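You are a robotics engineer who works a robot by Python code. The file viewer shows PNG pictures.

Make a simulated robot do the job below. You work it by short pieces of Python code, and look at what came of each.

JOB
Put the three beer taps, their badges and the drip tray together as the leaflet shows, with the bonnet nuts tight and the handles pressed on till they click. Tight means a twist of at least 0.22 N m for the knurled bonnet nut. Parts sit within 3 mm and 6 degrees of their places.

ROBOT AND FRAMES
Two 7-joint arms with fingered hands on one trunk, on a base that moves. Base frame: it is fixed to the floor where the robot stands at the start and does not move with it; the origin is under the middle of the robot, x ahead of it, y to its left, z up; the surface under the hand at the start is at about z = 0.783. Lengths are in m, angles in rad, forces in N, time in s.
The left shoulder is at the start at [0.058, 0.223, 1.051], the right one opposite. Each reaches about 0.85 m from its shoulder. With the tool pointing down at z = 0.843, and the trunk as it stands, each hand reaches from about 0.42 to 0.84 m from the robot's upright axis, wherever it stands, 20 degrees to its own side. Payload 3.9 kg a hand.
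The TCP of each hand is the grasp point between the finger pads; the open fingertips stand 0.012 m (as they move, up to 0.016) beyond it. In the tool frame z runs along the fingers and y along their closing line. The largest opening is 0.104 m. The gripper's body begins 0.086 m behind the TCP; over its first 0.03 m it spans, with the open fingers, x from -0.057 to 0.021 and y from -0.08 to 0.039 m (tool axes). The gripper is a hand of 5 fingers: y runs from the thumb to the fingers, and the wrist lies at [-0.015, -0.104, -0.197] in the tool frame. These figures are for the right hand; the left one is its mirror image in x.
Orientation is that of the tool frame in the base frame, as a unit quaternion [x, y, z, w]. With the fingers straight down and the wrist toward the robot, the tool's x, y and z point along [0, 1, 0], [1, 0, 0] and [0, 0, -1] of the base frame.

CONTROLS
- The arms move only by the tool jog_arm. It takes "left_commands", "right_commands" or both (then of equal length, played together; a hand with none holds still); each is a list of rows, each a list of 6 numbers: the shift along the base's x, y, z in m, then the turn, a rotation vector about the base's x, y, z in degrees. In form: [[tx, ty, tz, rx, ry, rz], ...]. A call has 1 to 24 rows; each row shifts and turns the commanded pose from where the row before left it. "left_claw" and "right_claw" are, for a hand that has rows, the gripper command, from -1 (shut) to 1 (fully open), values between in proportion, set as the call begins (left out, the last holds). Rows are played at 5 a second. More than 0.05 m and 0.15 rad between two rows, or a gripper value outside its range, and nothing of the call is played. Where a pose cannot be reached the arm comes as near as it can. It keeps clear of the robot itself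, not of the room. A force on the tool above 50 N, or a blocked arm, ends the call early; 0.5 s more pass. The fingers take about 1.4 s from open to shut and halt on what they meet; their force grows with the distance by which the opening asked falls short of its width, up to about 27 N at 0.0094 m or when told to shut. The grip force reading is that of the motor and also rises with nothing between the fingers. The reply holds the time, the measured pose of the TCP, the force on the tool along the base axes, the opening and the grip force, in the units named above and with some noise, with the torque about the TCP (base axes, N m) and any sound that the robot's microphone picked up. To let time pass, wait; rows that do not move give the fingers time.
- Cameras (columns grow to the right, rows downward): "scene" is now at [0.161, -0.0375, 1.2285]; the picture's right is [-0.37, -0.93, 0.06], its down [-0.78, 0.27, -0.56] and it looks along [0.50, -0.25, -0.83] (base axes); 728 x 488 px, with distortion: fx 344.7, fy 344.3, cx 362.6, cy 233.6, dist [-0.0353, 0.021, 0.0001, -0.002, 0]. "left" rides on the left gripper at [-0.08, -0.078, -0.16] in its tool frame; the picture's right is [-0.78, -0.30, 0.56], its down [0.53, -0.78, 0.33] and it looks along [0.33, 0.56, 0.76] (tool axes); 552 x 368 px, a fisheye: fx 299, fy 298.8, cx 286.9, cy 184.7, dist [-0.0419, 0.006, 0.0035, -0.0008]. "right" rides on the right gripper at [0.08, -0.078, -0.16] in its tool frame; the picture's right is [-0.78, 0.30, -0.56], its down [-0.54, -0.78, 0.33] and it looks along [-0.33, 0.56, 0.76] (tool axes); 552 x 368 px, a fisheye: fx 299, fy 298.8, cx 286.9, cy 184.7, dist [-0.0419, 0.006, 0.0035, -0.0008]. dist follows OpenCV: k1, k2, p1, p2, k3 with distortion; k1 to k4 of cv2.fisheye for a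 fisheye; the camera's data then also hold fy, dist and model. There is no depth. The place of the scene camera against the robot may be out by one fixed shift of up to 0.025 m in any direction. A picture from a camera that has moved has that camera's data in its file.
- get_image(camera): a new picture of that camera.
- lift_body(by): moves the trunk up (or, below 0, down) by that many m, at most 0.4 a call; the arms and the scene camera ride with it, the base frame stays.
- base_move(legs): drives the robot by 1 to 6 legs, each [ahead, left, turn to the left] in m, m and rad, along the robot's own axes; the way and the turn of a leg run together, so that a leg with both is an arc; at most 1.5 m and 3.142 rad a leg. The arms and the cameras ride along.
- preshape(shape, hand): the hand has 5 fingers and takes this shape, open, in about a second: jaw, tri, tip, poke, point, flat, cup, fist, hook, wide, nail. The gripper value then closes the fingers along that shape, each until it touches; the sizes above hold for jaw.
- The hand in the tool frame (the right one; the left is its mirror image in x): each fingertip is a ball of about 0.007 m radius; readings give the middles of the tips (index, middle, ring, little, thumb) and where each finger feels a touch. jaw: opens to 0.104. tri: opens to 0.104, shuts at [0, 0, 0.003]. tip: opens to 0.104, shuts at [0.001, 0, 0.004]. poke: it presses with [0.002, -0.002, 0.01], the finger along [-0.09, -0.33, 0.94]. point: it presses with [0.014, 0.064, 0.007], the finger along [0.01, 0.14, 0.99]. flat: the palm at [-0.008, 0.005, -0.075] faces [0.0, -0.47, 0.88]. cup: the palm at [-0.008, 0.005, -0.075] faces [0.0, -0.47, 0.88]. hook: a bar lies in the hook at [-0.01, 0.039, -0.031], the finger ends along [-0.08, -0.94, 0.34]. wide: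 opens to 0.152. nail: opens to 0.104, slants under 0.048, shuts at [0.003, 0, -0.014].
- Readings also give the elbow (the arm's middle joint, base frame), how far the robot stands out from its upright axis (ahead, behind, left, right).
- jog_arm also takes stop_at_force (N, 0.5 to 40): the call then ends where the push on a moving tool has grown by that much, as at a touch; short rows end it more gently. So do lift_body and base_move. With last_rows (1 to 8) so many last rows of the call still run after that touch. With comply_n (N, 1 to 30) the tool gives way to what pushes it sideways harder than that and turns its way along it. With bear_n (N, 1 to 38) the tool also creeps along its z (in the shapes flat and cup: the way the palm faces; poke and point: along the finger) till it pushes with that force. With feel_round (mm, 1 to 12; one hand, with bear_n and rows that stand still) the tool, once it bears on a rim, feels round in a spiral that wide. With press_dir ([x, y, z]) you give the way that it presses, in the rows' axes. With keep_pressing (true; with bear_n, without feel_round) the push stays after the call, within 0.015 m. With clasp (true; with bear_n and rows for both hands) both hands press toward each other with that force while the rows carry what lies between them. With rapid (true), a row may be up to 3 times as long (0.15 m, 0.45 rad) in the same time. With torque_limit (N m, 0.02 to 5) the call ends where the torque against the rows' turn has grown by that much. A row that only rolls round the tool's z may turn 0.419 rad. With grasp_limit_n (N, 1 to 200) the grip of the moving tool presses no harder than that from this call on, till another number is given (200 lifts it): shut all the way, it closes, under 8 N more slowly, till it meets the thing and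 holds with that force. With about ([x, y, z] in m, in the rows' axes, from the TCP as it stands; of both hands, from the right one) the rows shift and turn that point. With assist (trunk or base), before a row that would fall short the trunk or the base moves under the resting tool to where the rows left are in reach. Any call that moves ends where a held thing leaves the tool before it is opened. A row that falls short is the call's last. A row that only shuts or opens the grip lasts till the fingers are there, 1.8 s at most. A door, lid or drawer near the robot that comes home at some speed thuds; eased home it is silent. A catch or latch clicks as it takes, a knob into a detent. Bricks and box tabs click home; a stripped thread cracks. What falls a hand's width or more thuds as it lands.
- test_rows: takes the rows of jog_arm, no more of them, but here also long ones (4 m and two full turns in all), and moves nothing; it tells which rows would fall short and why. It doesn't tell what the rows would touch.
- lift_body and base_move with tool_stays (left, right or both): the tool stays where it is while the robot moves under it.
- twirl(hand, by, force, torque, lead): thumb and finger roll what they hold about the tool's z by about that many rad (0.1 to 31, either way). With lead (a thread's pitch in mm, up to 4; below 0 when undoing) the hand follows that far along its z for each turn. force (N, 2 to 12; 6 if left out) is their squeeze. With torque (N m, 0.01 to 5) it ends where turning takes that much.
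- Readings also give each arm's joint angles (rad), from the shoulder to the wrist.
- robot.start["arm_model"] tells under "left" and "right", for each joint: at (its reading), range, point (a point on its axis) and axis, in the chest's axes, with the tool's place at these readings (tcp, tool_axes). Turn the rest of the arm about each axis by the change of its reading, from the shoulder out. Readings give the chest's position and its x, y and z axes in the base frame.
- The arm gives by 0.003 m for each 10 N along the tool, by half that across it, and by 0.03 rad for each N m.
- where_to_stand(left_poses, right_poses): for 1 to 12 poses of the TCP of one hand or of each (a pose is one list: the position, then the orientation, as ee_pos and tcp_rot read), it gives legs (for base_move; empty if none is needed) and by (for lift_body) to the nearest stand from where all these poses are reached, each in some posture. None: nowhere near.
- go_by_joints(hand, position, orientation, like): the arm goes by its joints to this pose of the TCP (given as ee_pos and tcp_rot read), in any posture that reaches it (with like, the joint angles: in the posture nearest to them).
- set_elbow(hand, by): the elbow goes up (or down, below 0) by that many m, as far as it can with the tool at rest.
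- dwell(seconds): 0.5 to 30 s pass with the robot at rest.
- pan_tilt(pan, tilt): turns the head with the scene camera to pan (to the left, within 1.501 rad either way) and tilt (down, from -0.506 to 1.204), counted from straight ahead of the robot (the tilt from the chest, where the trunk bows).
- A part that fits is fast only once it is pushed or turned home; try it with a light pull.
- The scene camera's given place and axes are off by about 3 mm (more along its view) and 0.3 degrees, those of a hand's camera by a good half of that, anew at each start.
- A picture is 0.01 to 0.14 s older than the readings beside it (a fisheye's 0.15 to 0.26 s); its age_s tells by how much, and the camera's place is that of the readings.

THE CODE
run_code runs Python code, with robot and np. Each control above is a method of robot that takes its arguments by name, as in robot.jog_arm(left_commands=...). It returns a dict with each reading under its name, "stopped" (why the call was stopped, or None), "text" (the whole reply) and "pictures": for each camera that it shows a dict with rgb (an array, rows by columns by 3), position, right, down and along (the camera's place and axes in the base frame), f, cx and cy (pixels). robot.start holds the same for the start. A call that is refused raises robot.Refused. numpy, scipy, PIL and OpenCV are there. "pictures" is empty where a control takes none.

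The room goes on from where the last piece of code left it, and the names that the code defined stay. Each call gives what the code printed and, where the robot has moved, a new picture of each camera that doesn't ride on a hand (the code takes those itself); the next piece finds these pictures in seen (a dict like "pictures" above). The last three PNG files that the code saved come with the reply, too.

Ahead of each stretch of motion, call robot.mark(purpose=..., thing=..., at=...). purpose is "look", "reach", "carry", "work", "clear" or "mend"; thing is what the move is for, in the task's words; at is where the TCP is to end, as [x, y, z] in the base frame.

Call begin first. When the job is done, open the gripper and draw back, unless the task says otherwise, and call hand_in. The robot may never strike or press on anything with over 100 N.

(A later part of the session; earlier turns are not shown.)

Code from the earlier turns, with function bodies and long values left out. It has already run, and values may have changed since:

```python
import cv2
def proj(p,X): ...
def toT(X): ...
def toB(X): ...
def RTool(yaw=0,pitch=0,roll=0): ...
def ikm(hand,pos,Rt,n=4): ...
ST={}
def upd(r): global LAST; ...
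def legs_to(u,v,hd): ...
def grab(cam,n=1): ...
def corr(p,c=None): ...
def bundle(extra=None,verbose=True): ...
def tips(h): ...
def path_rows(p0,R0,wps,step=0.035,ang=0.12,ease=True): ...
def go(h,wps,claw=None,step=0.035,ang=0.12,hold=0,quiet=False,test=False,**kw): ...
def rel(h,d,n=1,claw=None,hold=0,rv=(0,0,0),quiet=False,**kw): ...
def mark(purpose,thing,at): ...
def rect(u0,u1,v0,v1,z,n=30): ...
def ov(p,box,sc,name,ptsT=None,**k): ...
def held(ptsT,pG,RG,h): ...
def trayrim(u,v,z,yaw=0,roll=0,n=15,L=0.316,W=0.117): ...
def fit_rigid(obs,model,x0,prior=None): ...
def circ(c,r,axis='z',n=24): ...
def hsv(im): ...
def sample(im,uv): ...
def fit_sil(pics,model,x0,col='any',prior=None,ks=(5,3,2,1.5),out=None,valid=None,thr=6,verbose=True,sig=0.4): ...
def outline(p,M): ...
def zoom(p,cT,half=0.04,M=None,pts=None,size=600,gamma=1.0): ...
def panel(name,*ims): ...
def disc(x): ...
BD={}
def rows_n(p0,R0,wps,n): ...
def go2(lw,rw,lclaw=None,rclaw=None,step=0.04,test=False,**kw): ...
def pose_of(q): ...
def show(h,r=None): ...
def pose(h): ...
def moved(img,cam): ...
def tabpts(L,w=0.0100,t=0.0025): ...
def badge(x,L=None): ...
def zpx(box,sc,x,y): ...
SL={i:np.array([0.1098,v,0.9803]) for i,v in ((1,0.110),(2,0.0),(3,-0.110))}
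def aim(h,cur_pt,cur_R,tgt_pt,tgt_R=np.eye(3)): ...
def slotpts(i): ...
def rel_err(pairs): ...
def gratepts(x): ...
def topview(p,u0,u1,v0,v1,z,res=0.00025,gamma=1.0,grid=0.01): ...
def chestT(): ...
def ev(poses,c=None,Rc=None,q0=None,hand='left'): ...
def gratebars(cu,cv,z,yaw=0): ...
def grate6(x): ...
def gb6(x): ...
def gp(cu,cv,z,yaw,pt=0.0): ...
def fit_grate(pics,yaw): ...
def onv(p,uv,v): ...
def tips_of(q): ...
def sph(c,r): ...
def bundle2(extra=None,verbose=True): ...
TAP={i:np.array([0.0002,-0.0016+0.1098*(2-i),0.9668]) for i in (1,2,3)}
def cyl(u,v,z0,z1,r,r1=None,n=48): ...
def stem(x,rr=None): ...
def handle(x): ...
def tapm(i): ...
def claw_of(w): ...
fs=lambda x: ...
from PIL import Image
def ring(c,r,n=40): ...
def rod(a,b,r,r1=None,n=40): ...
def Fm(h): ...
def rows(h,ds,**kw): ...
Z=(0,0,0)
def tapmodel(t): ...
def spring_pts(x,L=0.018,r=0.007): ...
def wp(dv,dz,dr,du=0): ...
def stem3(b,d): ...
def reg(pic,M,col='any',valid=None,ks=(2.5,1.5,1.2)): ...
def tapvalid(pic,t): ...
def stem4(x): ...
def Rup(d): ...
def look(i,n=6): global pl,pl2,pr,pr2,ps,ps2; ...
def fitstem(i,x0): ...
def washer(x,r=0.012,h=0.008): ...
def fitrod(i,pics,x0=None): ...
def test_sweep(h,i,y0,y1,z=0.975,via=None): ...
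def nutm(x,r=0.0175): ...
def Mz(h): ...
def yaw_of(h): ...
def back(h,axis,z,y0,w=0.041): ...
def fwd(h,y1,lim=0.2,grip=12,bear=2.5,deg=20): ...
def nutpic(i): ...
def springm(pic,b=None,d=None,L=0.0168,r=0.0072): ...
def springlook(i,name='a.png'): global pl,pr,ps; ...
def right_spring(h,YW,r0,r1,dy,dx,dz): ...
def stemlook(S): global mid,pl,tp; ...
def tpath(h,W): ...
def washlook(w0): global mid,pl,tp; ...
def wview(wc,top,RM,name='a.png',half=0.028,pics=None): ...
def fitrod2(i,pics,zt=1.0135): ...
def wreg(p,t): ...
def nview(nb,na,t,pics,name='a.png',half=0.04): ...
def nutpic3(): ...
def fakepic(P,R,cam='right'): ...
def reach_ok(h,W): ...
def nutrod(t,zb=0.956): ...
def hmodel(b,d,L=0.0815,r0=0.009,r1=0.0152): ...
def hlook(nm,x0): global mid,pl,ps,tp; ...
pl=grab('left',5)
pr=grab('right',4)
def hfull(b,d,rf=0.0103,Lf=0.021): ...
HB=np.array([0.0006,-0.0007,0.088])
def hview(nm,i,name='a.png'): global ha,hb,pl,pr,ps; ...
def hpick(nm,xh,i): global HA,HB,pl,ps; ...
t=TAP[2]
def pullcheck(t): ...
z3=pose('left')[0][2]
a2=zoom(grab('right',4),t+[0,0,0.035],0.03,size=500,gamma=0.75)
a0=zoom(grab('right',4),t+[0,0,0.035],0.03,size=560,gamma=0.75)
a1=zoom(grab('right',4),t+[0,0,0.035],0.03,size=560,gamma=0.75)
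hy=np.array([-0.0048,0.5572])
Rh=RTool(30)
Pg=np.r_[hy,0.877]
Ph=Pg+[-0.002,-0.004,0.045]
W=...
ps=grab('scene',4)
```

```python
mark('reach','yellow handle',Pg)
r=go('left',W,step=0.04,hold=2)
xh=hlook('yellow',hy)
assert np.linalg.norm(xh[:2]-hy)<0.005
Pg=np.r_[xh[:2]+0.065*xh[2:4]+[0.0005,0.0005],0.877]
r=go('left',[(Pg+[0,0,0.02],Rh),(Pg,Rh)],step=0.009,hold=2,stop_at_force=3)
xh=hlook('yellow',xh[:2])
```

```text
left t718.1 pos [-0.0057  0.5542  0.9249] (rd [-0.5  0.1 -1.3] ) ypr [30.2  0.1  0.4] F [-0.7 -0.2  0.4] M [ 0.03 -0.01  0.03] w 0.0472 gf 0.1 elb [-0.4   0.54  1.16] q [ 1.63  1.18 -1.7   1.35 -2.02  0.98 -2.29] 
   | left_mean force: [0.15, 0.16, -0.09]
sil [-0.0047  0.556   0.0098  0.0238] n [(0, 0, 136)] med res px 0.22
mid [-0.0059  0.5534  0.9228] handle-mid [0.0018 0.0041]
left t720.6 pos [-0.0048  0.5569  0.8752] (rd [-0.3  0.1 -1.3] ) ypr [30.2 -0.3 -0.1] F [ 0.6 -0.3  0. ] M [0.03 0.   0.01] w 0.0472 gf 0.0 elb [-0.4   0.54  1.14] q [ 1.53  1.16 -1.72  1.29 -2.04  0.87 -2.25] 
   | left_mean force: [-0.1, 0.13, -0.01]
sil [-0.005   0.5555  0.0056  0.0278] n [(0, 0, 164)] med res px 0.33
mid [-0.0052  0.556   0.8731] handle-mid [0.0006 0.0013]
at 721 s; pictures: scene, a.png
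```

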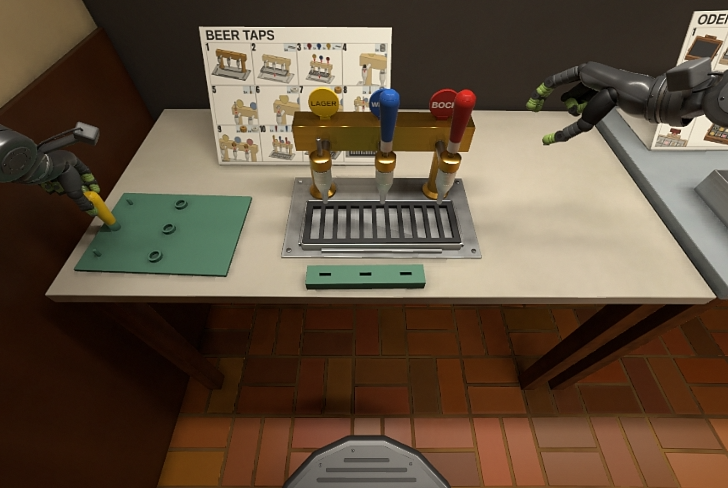

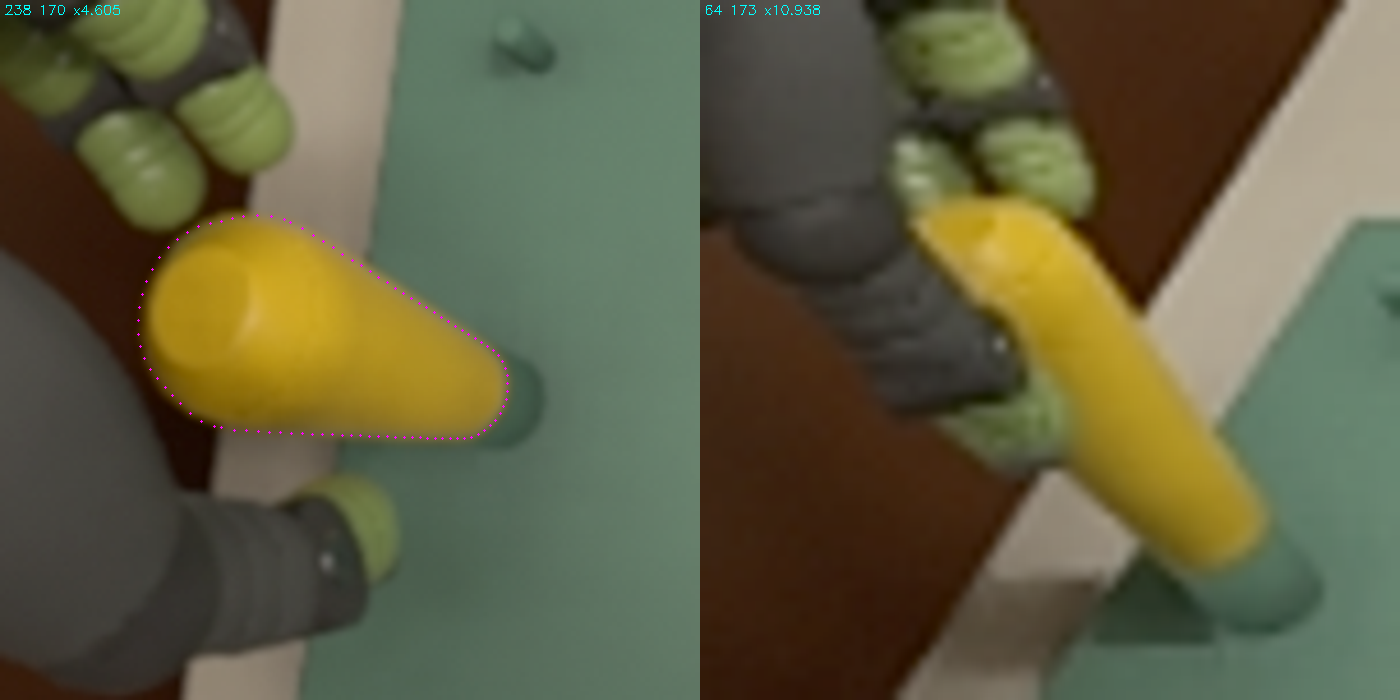

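```python
hpick('yellow',xh,1)
t=TAP[1]; top=t+[0,0,0.0467]; Rk=RTool(-5)
HB=np.array([0.5*(HB[0]+0.0005),0.5*(HB[1]-0.0005),HB[2]]); HA=np.array([0,0,-1.])
P=top+[0,0,0.006]-Rk@HB
W=[(np.array([-0.008,0.50,0.985]),RTool(27)),(np.array([-0.015,0.34,1.10]),RTool(14)),(np.array([-0.012,0.19,1.135]),RTool(1)),(P+[-0.002,0.015,0.016],Rk),(P,Rk)]
tpath('left',W+[(P-[0,0,0.04],Rk)])
```

```text
left t723.4 pos [-0.005   0.5569  0.8753] (rd [-0.3  0.1 -1.3] ) ypr [30.2 -0.3 -0.2] F [-0.2 -0.5  0.7] M [-0.01  0.01  0.01] w 0.0205 gf 16.0 elb [-0.4   0.54  1.14] q [ 1.53  1.16 -1.72  1.29 -2.04  0.87 -2.25] 
   | left_mean force: [-0.17, 0.1, 0.08]
   | left_touch: [[-0.0069, 0.0134, 0.0041], [0.0072, 0.0136, 0.0024], -, -, [0.0008, -0.014, 0.0034]]
   Fm(T) [-0.2   0.03  0.08]
sil [-0.0049  0.5567  0.0275  0.0347] n [(0, 0, 130)] med res px 0.34
HB [-0.0001 -0.0006  0.0881] [ 0.0134  0.0354 -1.0003]
left t725.5 pos [-0.0039  0.5587  0.914 ] (rd [-0.4  0.  -0.7] ) ypr [30.2 -0.3 -0.2] F [ 0.2 -0.9  0.4] M [ 0.01 -0.03  0.04] w 0.0206 gf 16.4 elb [-0.4   0.54  1.15] q [ 1.6   1.18 -1.68  1.32 -2.01  0.96 -2.3 ] 
   | left_touch: [[-0.0074, 0.0142, 0.0043], [0.0066, 0.0131, 0.003], -, -, [0.0008, -0.0132, 0.0031]]
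   Fm(T) [ 0.17 -0.91  0.4 ]
sil [-0.0045  0.558   0.0283  0.0346] n [(0, 0, 127)] med res px 0.31
[-0.0043  0.5578  0.8266] [0.0274 0.0345 1.    ]
every row is in reach
left fingertips at the last pose, as now bent (base frame): [[0.47, -0.229, 1.064], [0.479, -0.213, 1.065], [0.467, -0.189, 1.134], [0.471, -0.177, 1.138], [0.442, -0.204, 1.065]]
at 726 s; pictures: scene, a.png
```

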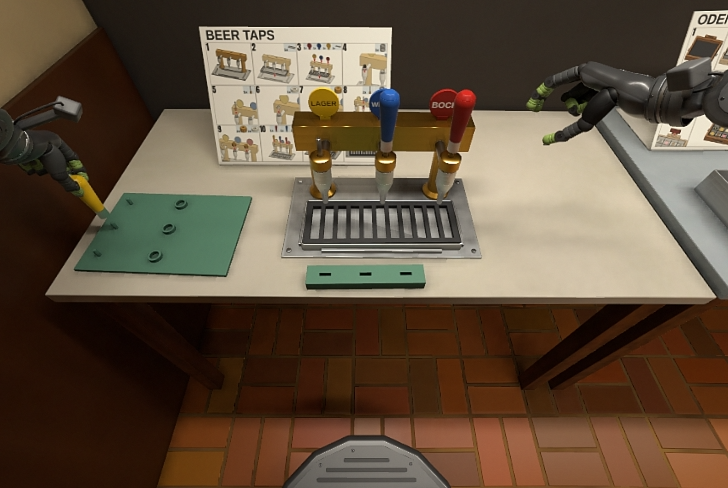

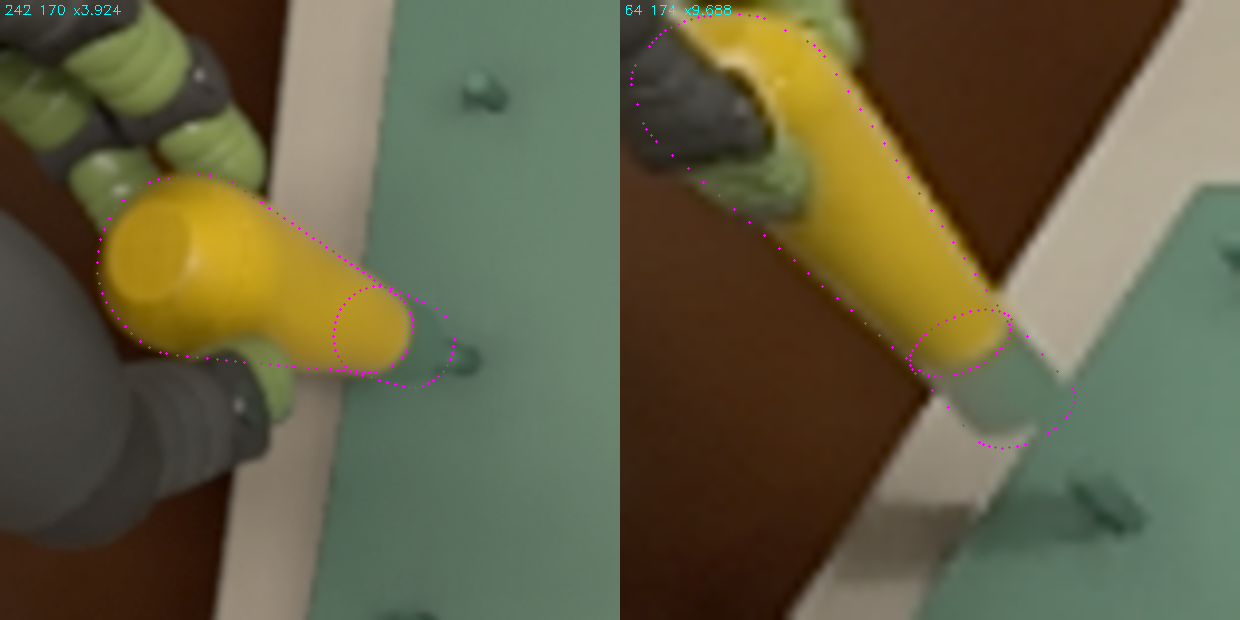

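```python
r=go('left',W,step=0.038,hold=2)
HB=np.array([HB[0],HB[1],0.0855])
hview('yellow',1)
panel('b.png',*[zoom(p,t+[0,0,0.045],0.045,size=640,gamma=0.75) for p in (pl,pr,ps)])
for p in (pl,pr,ps):
    c=toT(p['position']); d=(t-c)[:2]; d/=np.linalg.norm(d); print(p['cam'],'right-hand perp',np.array([d[1],-d[0]]))
```

```text
left t730.0 pos [0.0014 0.1068 1.1082] (rd [-0.4  0.2 -0.9] ) ypr [-5.   0.1 -0.1] F [ 0.6 -0.1 -0.4] M [-0.01  0.03 -0.03] w 0.0199 gf 16.1 elb [-0.26  0.39  1.25] q [ 1.91  0.5  -1.53  1.55 -1.85  1.39 -2.15] 
   | left_mean force: [0.14, 0.05, -0.41]
   | left_touch: [[-0.008, 0.0141, 0.0042], [0.0069, 0.013, 0.0029], -, -, [0.0, -0.0146, 0.0033]]
by pose [0.0014 0.1067 1.0236] [-0.0014  0.0025  1.    ]
left right-hand perp [ 0.6634 -0.7483]
right right-hand perp [ 0.9566 -0.2916]
scene right-hand perp [ 0.1901 -0.9818]
at 730 s; pictures: scene, a.png, b.png
```

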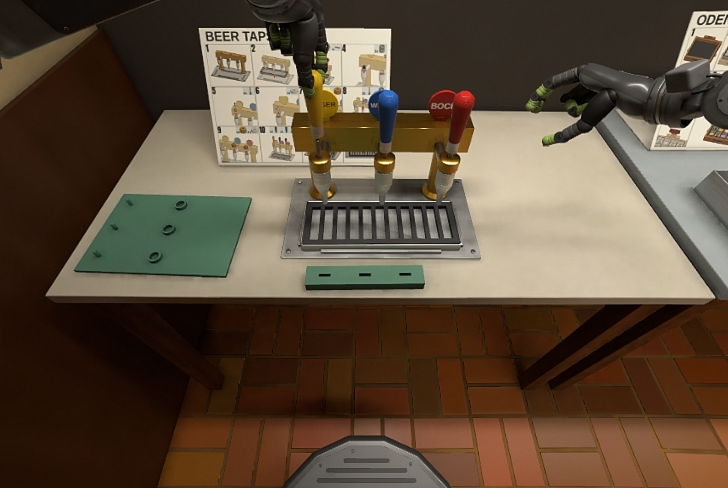

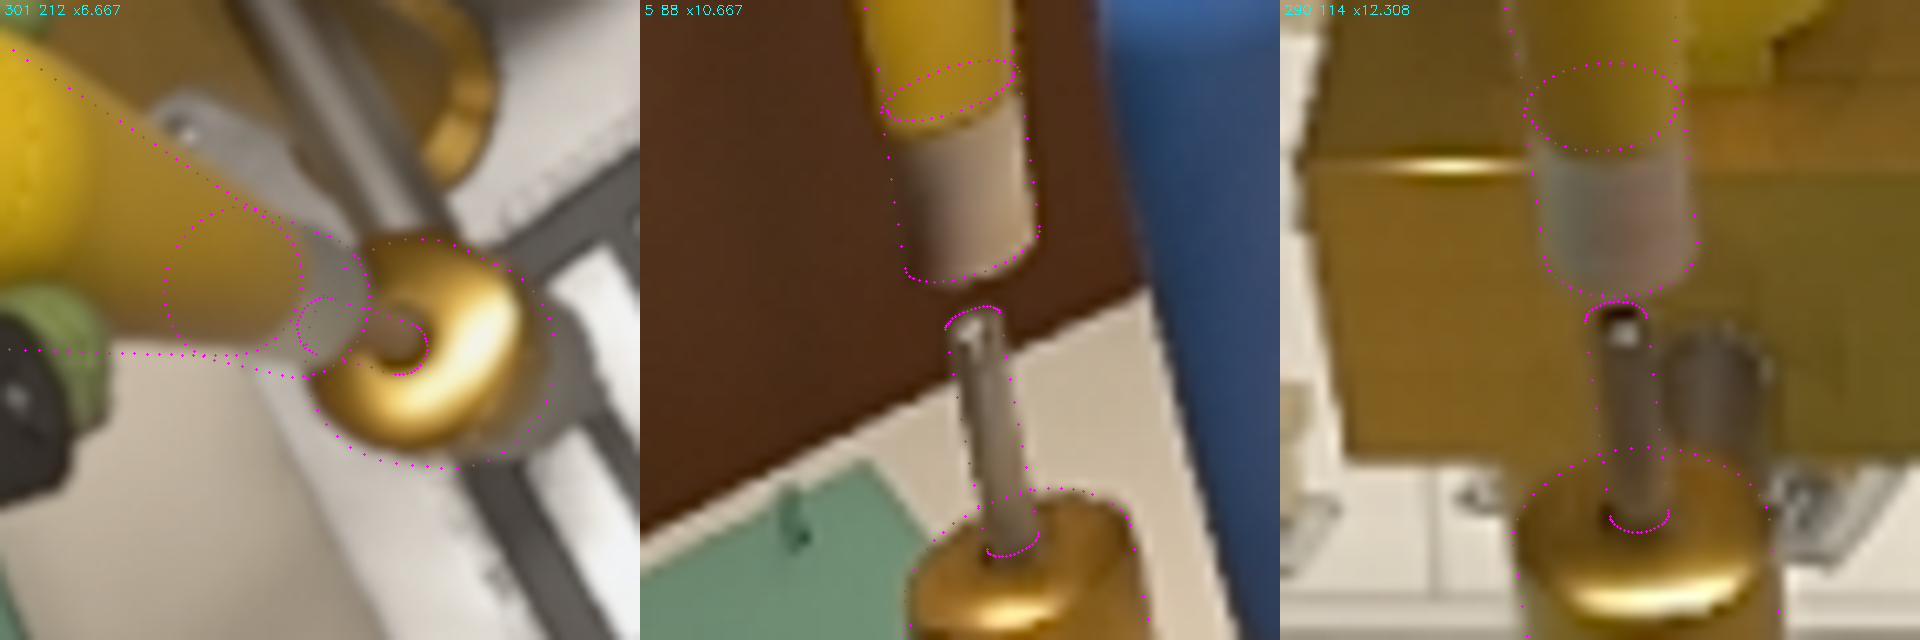

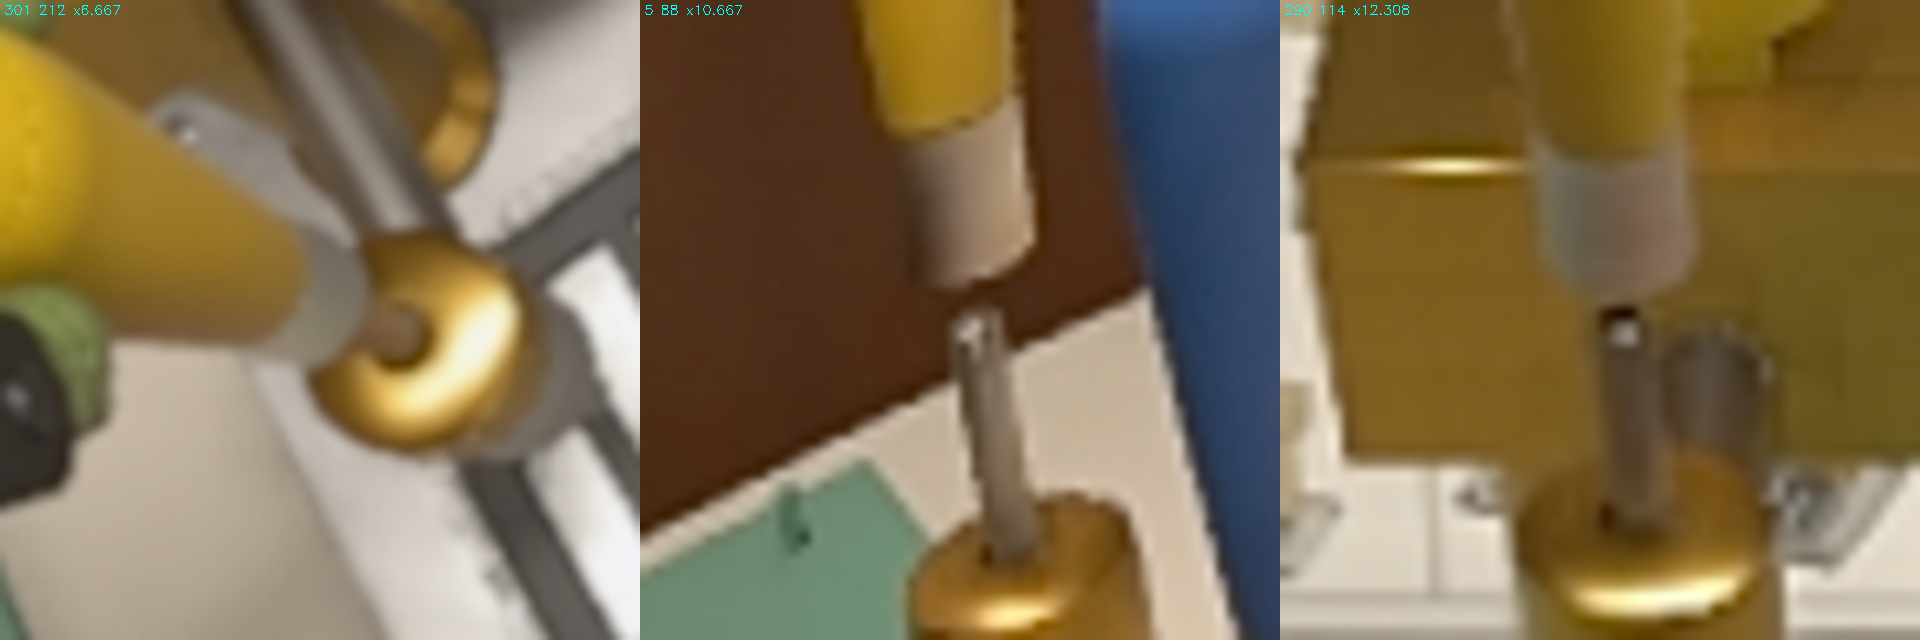

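```python
z0=pose('left')[0][2]
r=rows('left',[(-0.0009,0.0007,-0.003)]+[(0,0,-0.003)]*6,stop_at_force=3)
print('down',z0-pose('left')[0][2])
a0=zoom(grab('right',4),t+[0,0,0.04],0.035,size=560,gamma=0.75)
if not r['stopped']:
    mark('work','yellow handle',np.r_[t[:2],1.078])
    r=rows('left',[(0,0,-0.002)]*10,stop_at_force=10)
    print('down',z0-pose('left')[0][2])
a1=zoom(grab('right',4),t+[0,0,0.04],0.035,size=560,gamma=0.75)
panel('a.png',a0,a1,zoom(grab('scene',4),t+[0,-0.05,0.04],0.1,size=560,gamma=0.75))
```

```text
left t731.8 pos [-0.0013  0.1078  1.0875] (rd [ 0.   0.3 -0.5] ) ypr [-5.1 -0.  -0.1] F [ 0.1  0.2 -0.5] M [0.01 0.   0.04] w 0.0193 gf 16.4 elb [-0.26  0.39  1.23] q [ 1.88  0.52 -1.54  1.59 -1.88  1.36 -2.12] 
   | left_touch: [[-0.0082, 0.0136, 0.0034], [0.0062, 0.0131, 0.0031], -, -, [-0.0003, -0.0136, 0.0033]]
   Fm(T) [ 0.15  0.17 -0.5 ]
down 0.02071888957669943
left t734.4 pos [0.0002 0.1071 1.0774] (rd [-0.2  0.1 -0. ] ) ypr [-5.   0.3 -0.2] F [-0.6  0.6  0.8] M [-0.    0.03  0.01] w 0.0208 gf 15.9 elb [-0.26  0.39  1.23] q [ 1.87  0.52 -1.55  1.6  -1.9   1.35 -2.11] STOP: stopped in row 10 (left hand): the force on the tool changed by as much as was asked; the commanded pose now lies on the row's line, as far along as the tool got
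   | left_touch: [[-0.0081, 0.0128, 0.0043], [0.0078, 0.0131, 0.0031], -, -, [-0.0009, -0.0145, 0.0028]]
   | heard: snap
   | stopped in row 10 (left hand): the force on the tool changed by as much as was asked; the commanded pose now lies on the row's line, as far along as the tool got
   Fm(T) [-0.59  0.62  0.8 ]
down 0.030798369608301623
at 734 s; pictures: scene, a.png
```

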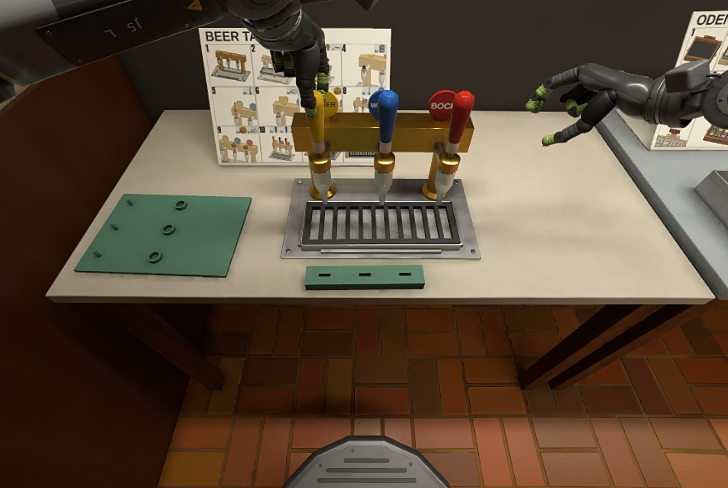

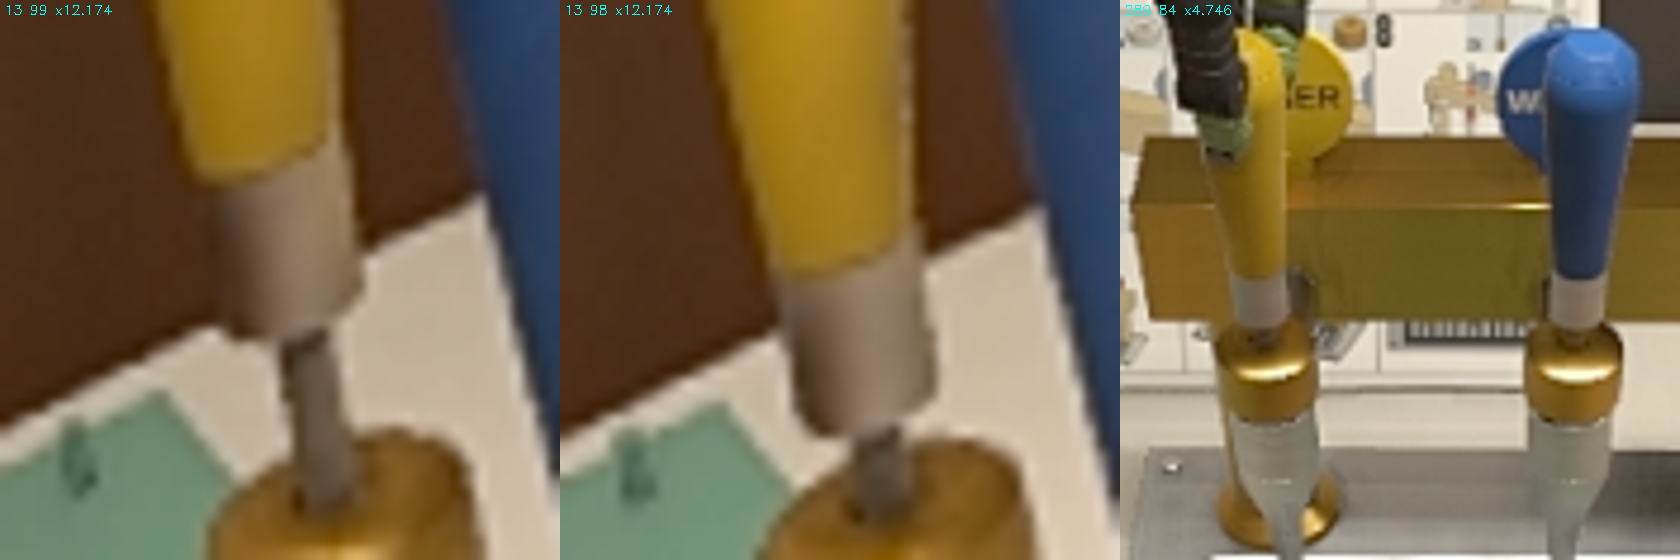

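```python
a0=zoom(grab('right',4),t+[0,0,0.035],0.03,size=500,gamma=0.75)
r=rows('left',[(0,0,0.0012)]*4+[Z]*3)
a1=zoom(grab('right',4),t+[0,0,0.035],0.03,size=500,gamma=0.75)
panel('a.png',a0,a1)
```

```text
left t735.8 pos [-0.0012  0.1072  1.0824] (rd [-0.6  0.5 -1.1] ) ypr [-5.   0.2 -0.1] F [-0.3 -0.3 -0.9] M [-0.    0.03  0.  ] w 0.0203 gf 16.2 elb [-0.26  0.39  1.23] q [ 1.87  0.52 -1.55  1.6  -1.9   1.36 -2.11] 
   | left_mean force: [0.09, -0.12, -0.99]
   | left_touch: [[-0.0083, 0.0125, 0.004], [0.0079, 0.0135, 0.0021], -, -, [-0.0002, -0.0142, 0.0031]]
   Fm(T) [ 0.13 -0.08 -0.99]
at 736 s; pictures: scene, a.png
```

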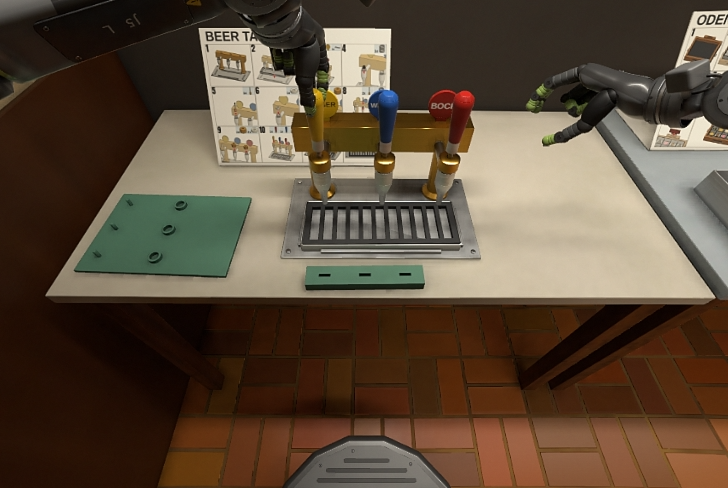

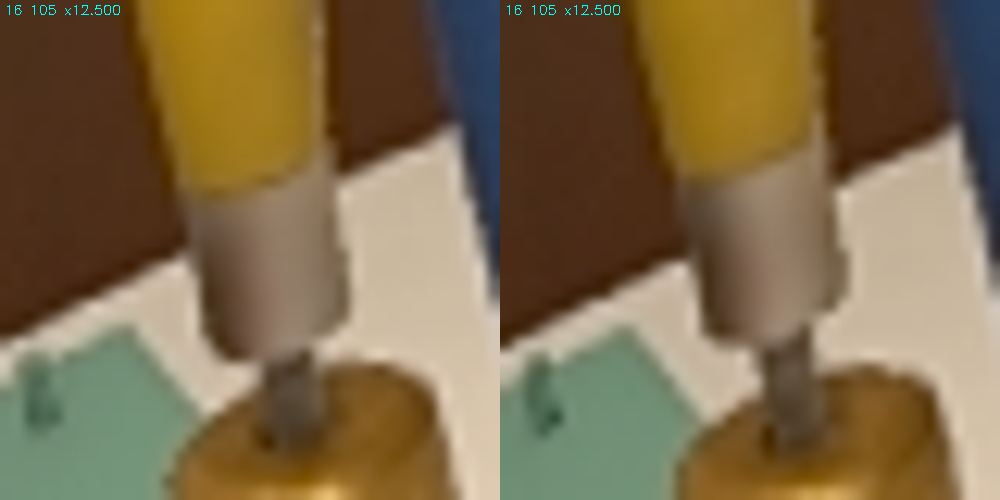

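```python
r=rows('left',[(0,0,0.0007)]*2+[Z]*3)
a2=zoom(grab('right',4),t+[0,0,0.035],0.03,size=500,gamma=0.75)
panel('a.png',a0,a1,a2)
```

```text
left t736.9 pos [-0.0016  0.1081  1.0824] (rd [-0.4  0.5 -0.4] ) ypr [-5.   0.1 -0.1] F [ 1.2  1.3 -4.8] M [0.04 0.02 0.  ] w 0.0196 gf 16.0 elb [-0.26  0.39  1.23] q [ 1.87  0.52 -1.55  1.6  -1.9   1.36 -2.11] 
   | left_mean force: [0.32, -0.13, -4.55]
   | left_touch: [[-0.0082, 0.0134, 0.0044], [0.0074, 0.0128, 0.003], -, -, [0.0, -0.0147, 0.0029]]
   Fm(T) [ 0.35  0.01 -4.55]
at 737 s; pictures: scene, a.png
```

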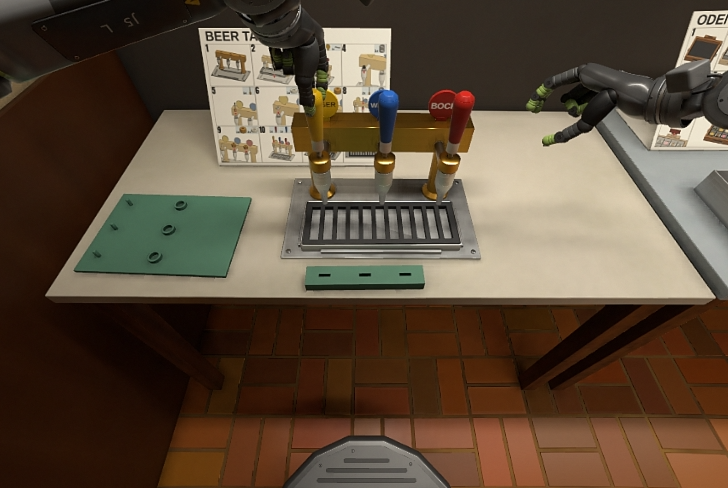

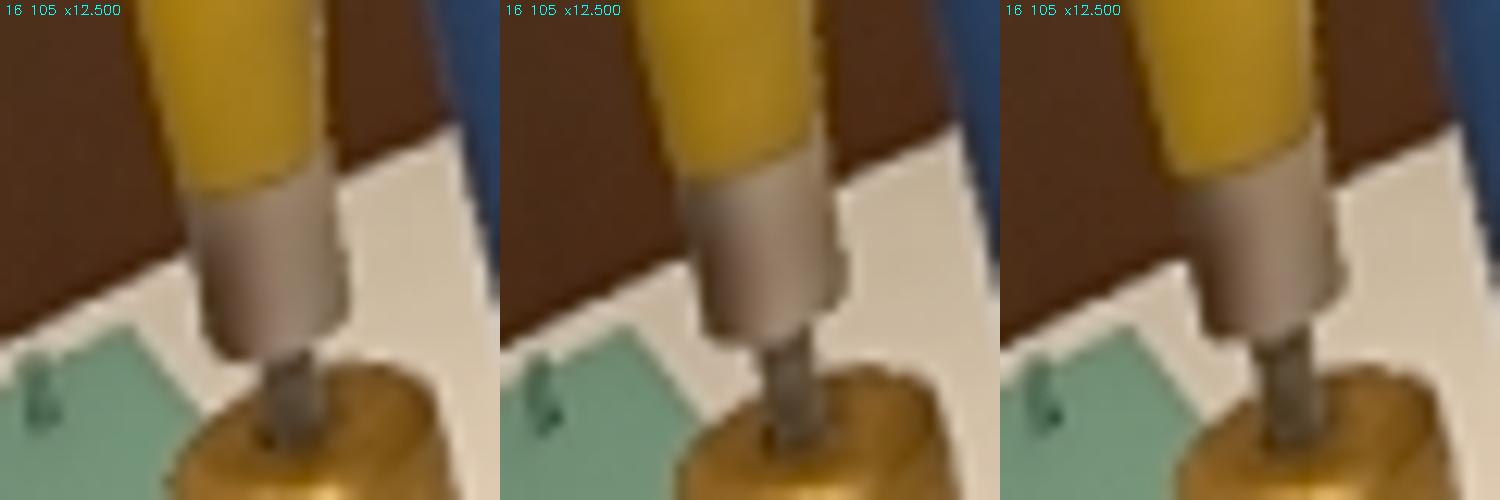

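```python
r=rows('left',[(0.0003,0,-0.002)]*3+[(0,0,-0.0012),Z,Z])
mark('clear','yellow handle',[-0.03,0.135,1.15])
r=rows('left',[Z,Z,Z,(0,0,0.015),(0,0,0.025),(-0.008,0.008,0.018),(-0.02,0.02,0.012),Z,Z],claw=claw_of(0.05))
pl=grab('left',6); pr=grab('right',6); ps=grab('scene',6)
Image.fromarray(cv2.resize(pl['rgb'],(1104,736),interpolation=cv2.INTER_CUBIC)).save('b.png')
Image.fromarray(cv2.resize(pr['rgb'],(1104,736),interpolation=cv2.INTER_CUBIC)).save('c.png')
Image.fromarray(zoom(ps,np.array([0.03,0,0.93]),0.23,size=1200,gamma=0.8)).save('a.png')
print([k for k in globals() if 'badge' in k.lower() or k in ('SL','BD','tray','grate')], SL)
```

```text
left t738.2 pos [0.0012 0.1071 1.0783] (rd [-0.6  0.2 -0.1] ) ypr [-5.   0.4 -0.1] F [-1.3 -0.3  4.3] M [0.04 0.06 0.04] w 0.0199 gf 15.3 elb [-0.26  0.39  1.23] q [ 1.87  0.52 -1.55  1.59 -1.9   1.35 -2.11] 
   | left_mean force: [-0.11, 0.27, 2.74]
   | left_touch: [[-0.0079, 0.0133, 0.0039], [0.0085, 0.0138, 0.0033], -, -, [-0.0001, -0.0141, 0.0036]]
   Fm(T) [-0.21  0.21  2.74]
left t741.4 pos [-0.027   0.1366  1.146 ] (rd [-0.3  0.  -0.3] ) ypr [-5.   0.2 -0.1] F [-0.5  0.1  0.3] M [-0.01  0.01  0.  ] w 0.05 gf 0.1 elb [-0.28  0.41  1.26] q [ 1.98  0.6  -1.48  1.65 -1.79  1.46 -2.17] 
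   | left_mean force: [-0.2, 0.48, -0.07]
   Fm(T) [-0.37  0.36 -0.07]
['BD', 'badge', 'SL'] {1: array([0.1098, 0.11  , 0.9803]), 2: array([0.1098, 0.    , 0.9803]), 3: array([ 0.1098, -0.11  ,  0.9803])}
at 741 s; pictures: scene, b.png, c.png, a.png
```

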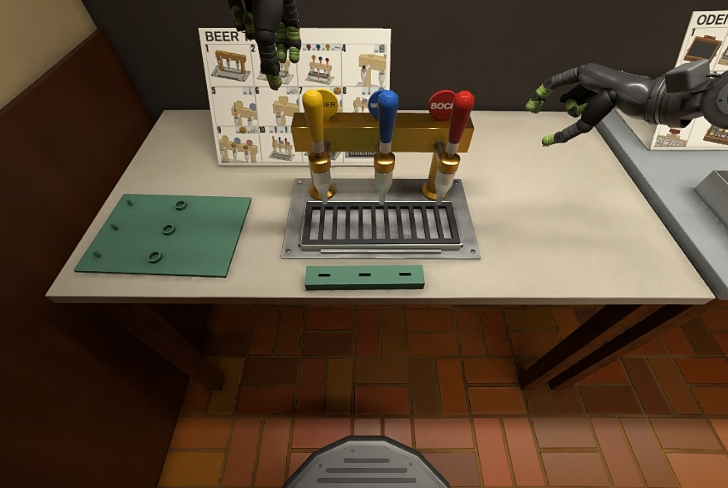

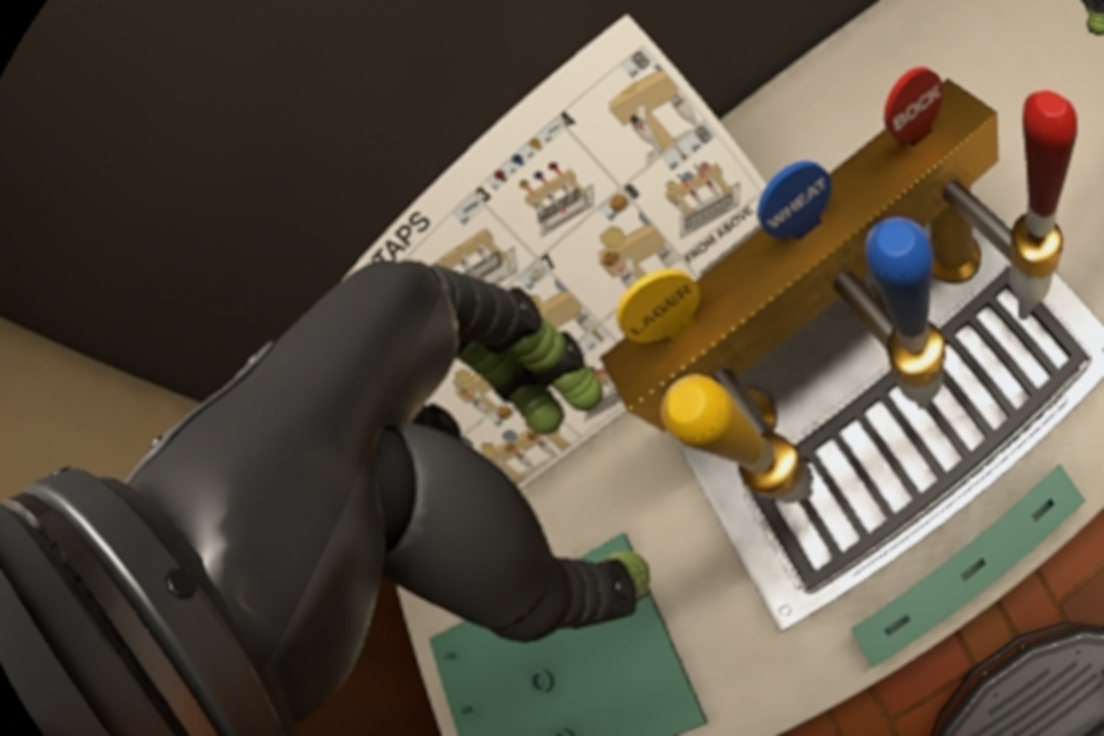

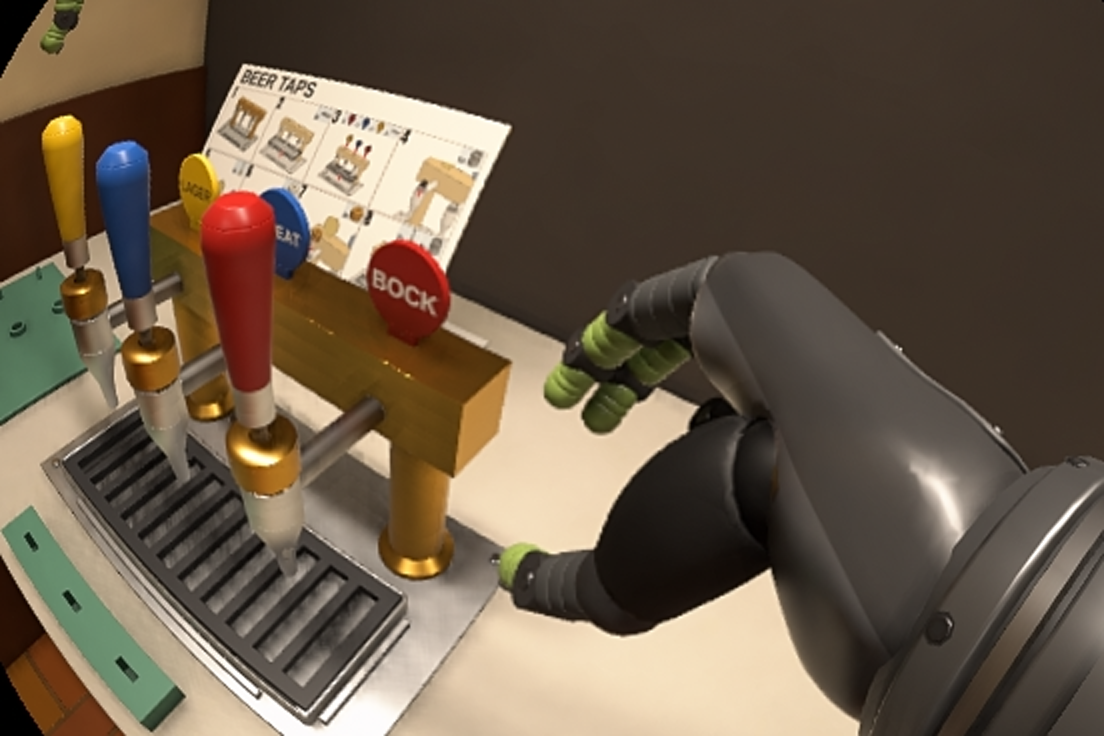

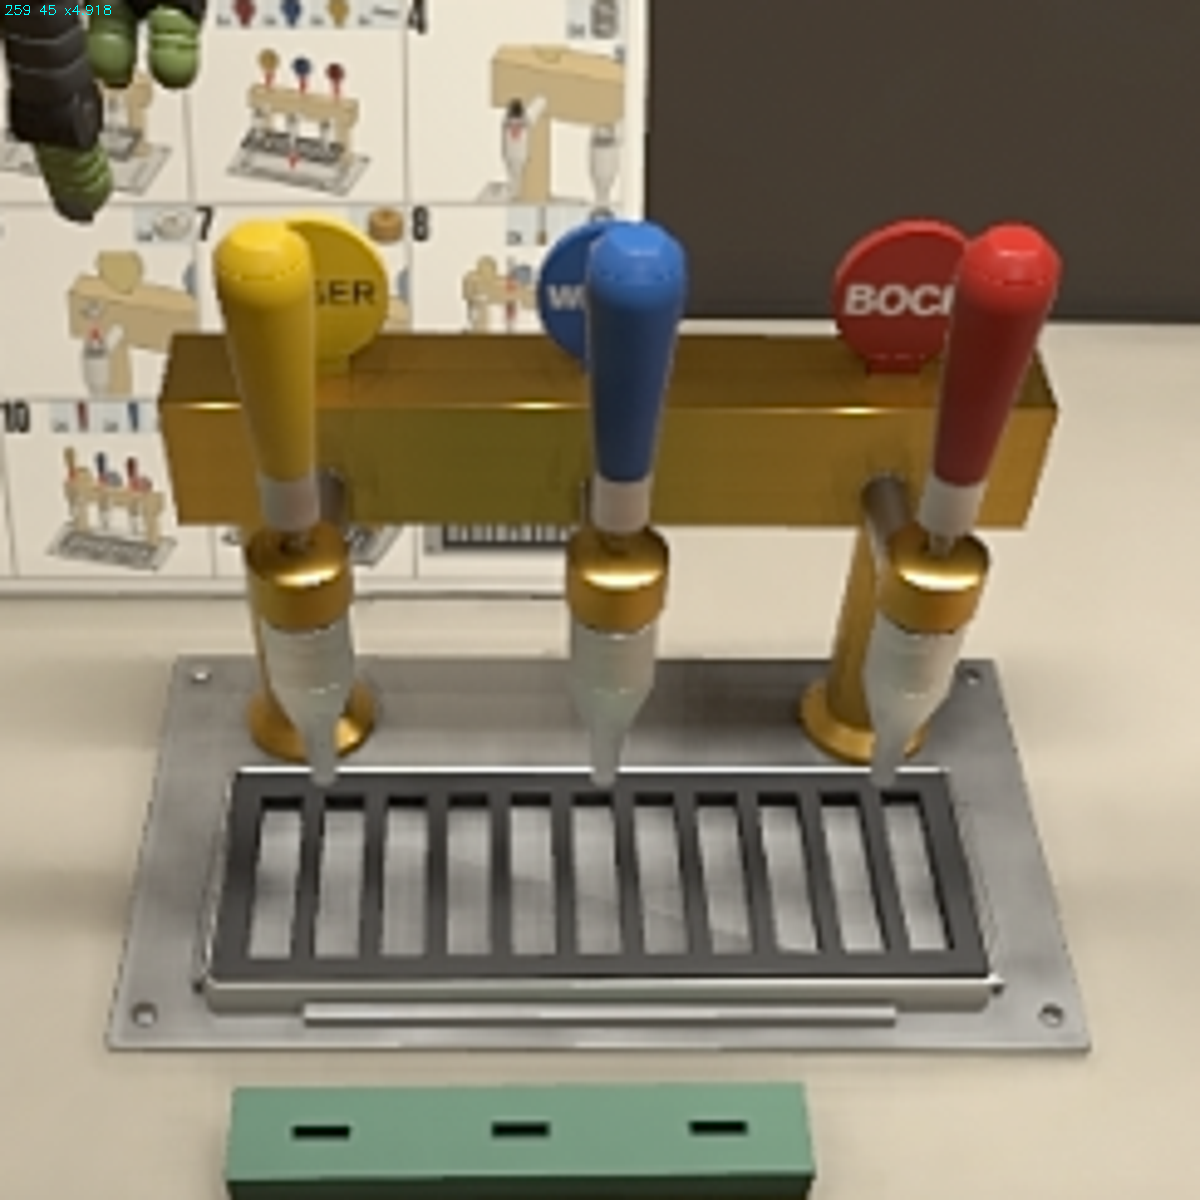

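```python
print(BD)
Ms=[]
for i,nm in ((1,'yellow'),(2,'blue'),(3,'red')):
    t=TAP[i]
    x=fit_sil([pl,pr,ps],lambda x:hfull(x[:3],x[3:5])[:1],[t[0],t[1],0.993,0,0],col=nm,ks=(3,2,1.5),prior=lambda x:[(x[0]-t[0])/0.002,(x[1]-t[1])/0.002],verbose=False)
    print(nm,'handle bottom - tap axis mm',((x[:2]-t[:2])*1000).round(1),'z %.4f'%x[2],'tilt deg',np.degrees(x[3:5]).round(1))
    Ms+=hfull(x[:3],x[3:5],rf=0.0098)
def disc(c,r,th=0.005,lean=0.):
    a=np.linspace(0,2*np.pi,72,endpoint=False)
    return [np.vstack([np.c_[c[0]+s*th/2+lean*r*np.sin(a),c[1]+r*np.cos(a),c[2]+r*np.sin(a)] for s in (-1,1)])]
for i,nm in ((1,'yellow'),(2,'blue'),(3,'red')):
    s=SL[i]
    for pics,lab in (([pl],'L'),([pr],'R'),([ps],'S'),([pl,pr,ps],'all')):
        qs=[corr(p) for p in pics]
        def valid(pi,j,pt):
            ok=np.ones(len(pt),bool)
            for m in Ms:
                u=proj(qs[pi],toB(m)).astype(np.float32); poly=cv2.convexHull(u)
                ok&=np.array([cv2.pointPolygonTest(poly,(float(a),float(b)),True)<-2.0 for a,b in pt])
            nk=proj(qs[pi],toB(s+[0,0,0.006])); rr=0.014*pics[pi]['f']/np.linalg.norm(toB(s)-qs[pi]['position'])
            return ok&(np.linalg.norm(pt-nk,axis=1)>rr)
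        try:
            x=fit_sil(pics,lambda x:disc(x[:3],x[3]),[s[0],s[1],1.012,0.027],col=nm,valid=valid,ks=(5,3,2,1.5),prior=lambda x:[(x[0]-s[0])/(0.002 if lab=='all' else 0.0001),(x[3]-0.027)/0.001],verbose=False)
            print(nm,lab,'centre',x[:3].round(4),'r %.4f'%x[3])
        except Exception as e: print(nm,lab,'fail',e)
    Ms2=disc(x[:3],x[3]); globals()['D%d'%i]=Ms2
Image.fromarray(np.vstack([np.hstack([zoom(p,SL[i]+[0,0,0.028],0.045,size=480,gamma=0.75,M=globals()['D%d'%i]) for i in (1,2,3)]) for p in (pl,pr,ps)])).save('a.png')
```

```text
{'yellow': array([-0.121 , -0.0415,  0.838 ,  0.0278,  0.0049]), 'red': array([-0.1205,  0.0335,  0.8378,  0.0275,  0.0047]), 'blue': array([-0.1206,  0.1084,  0.8383,  0.0277,  0.0047])}
yellow handle bottom - tap axis mm [ 1.9 -0. ] z 0.9920 tilt deg [-0.4 -0.8]
blue handle bottom - tap axis mm [0.5 0.8] z 0.9916 tilt deg [ 0.1 -1. ]
red handle bottom - tap axis mm [-0.2 -0.2] z 0.9913 tilt deg [ 0.5 -0.3]
yellow L centre [0.1098 0.1066 1.0114] r 0.0271
yellow R centre [0.1098 0.1017 1.0105] r 0.0282
yellow S centre [0.1098 0.1075 1.009 ] r 0.0275
yellow all centre [0.1123 0.1073 1.0078] r 0.0275
blue L centre [ 0.1098 -0.0024  1.0115] r 0.0271
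blue R centre [ 0.1098 -0.0037  1.0096] r 0.0270
blue S centre [ 0.1098 -0.0017  1.0099] r 0.0273
blue all centre [ 0.1109 -0.0026  1.0096] r 0.0273
red L centre [ 0.1098 -0.1112  1.011 ] r 0.0269
red R centre [ 0.1098 -0.1129  1.0089] r 0.0276
red S centre [ 0.1098 -0.1113  1.0111] r 0.0277
red all centre [ 0.1111 -0.1121  1.0083] r 0.0277
at 741 s; pictures: a.png
```

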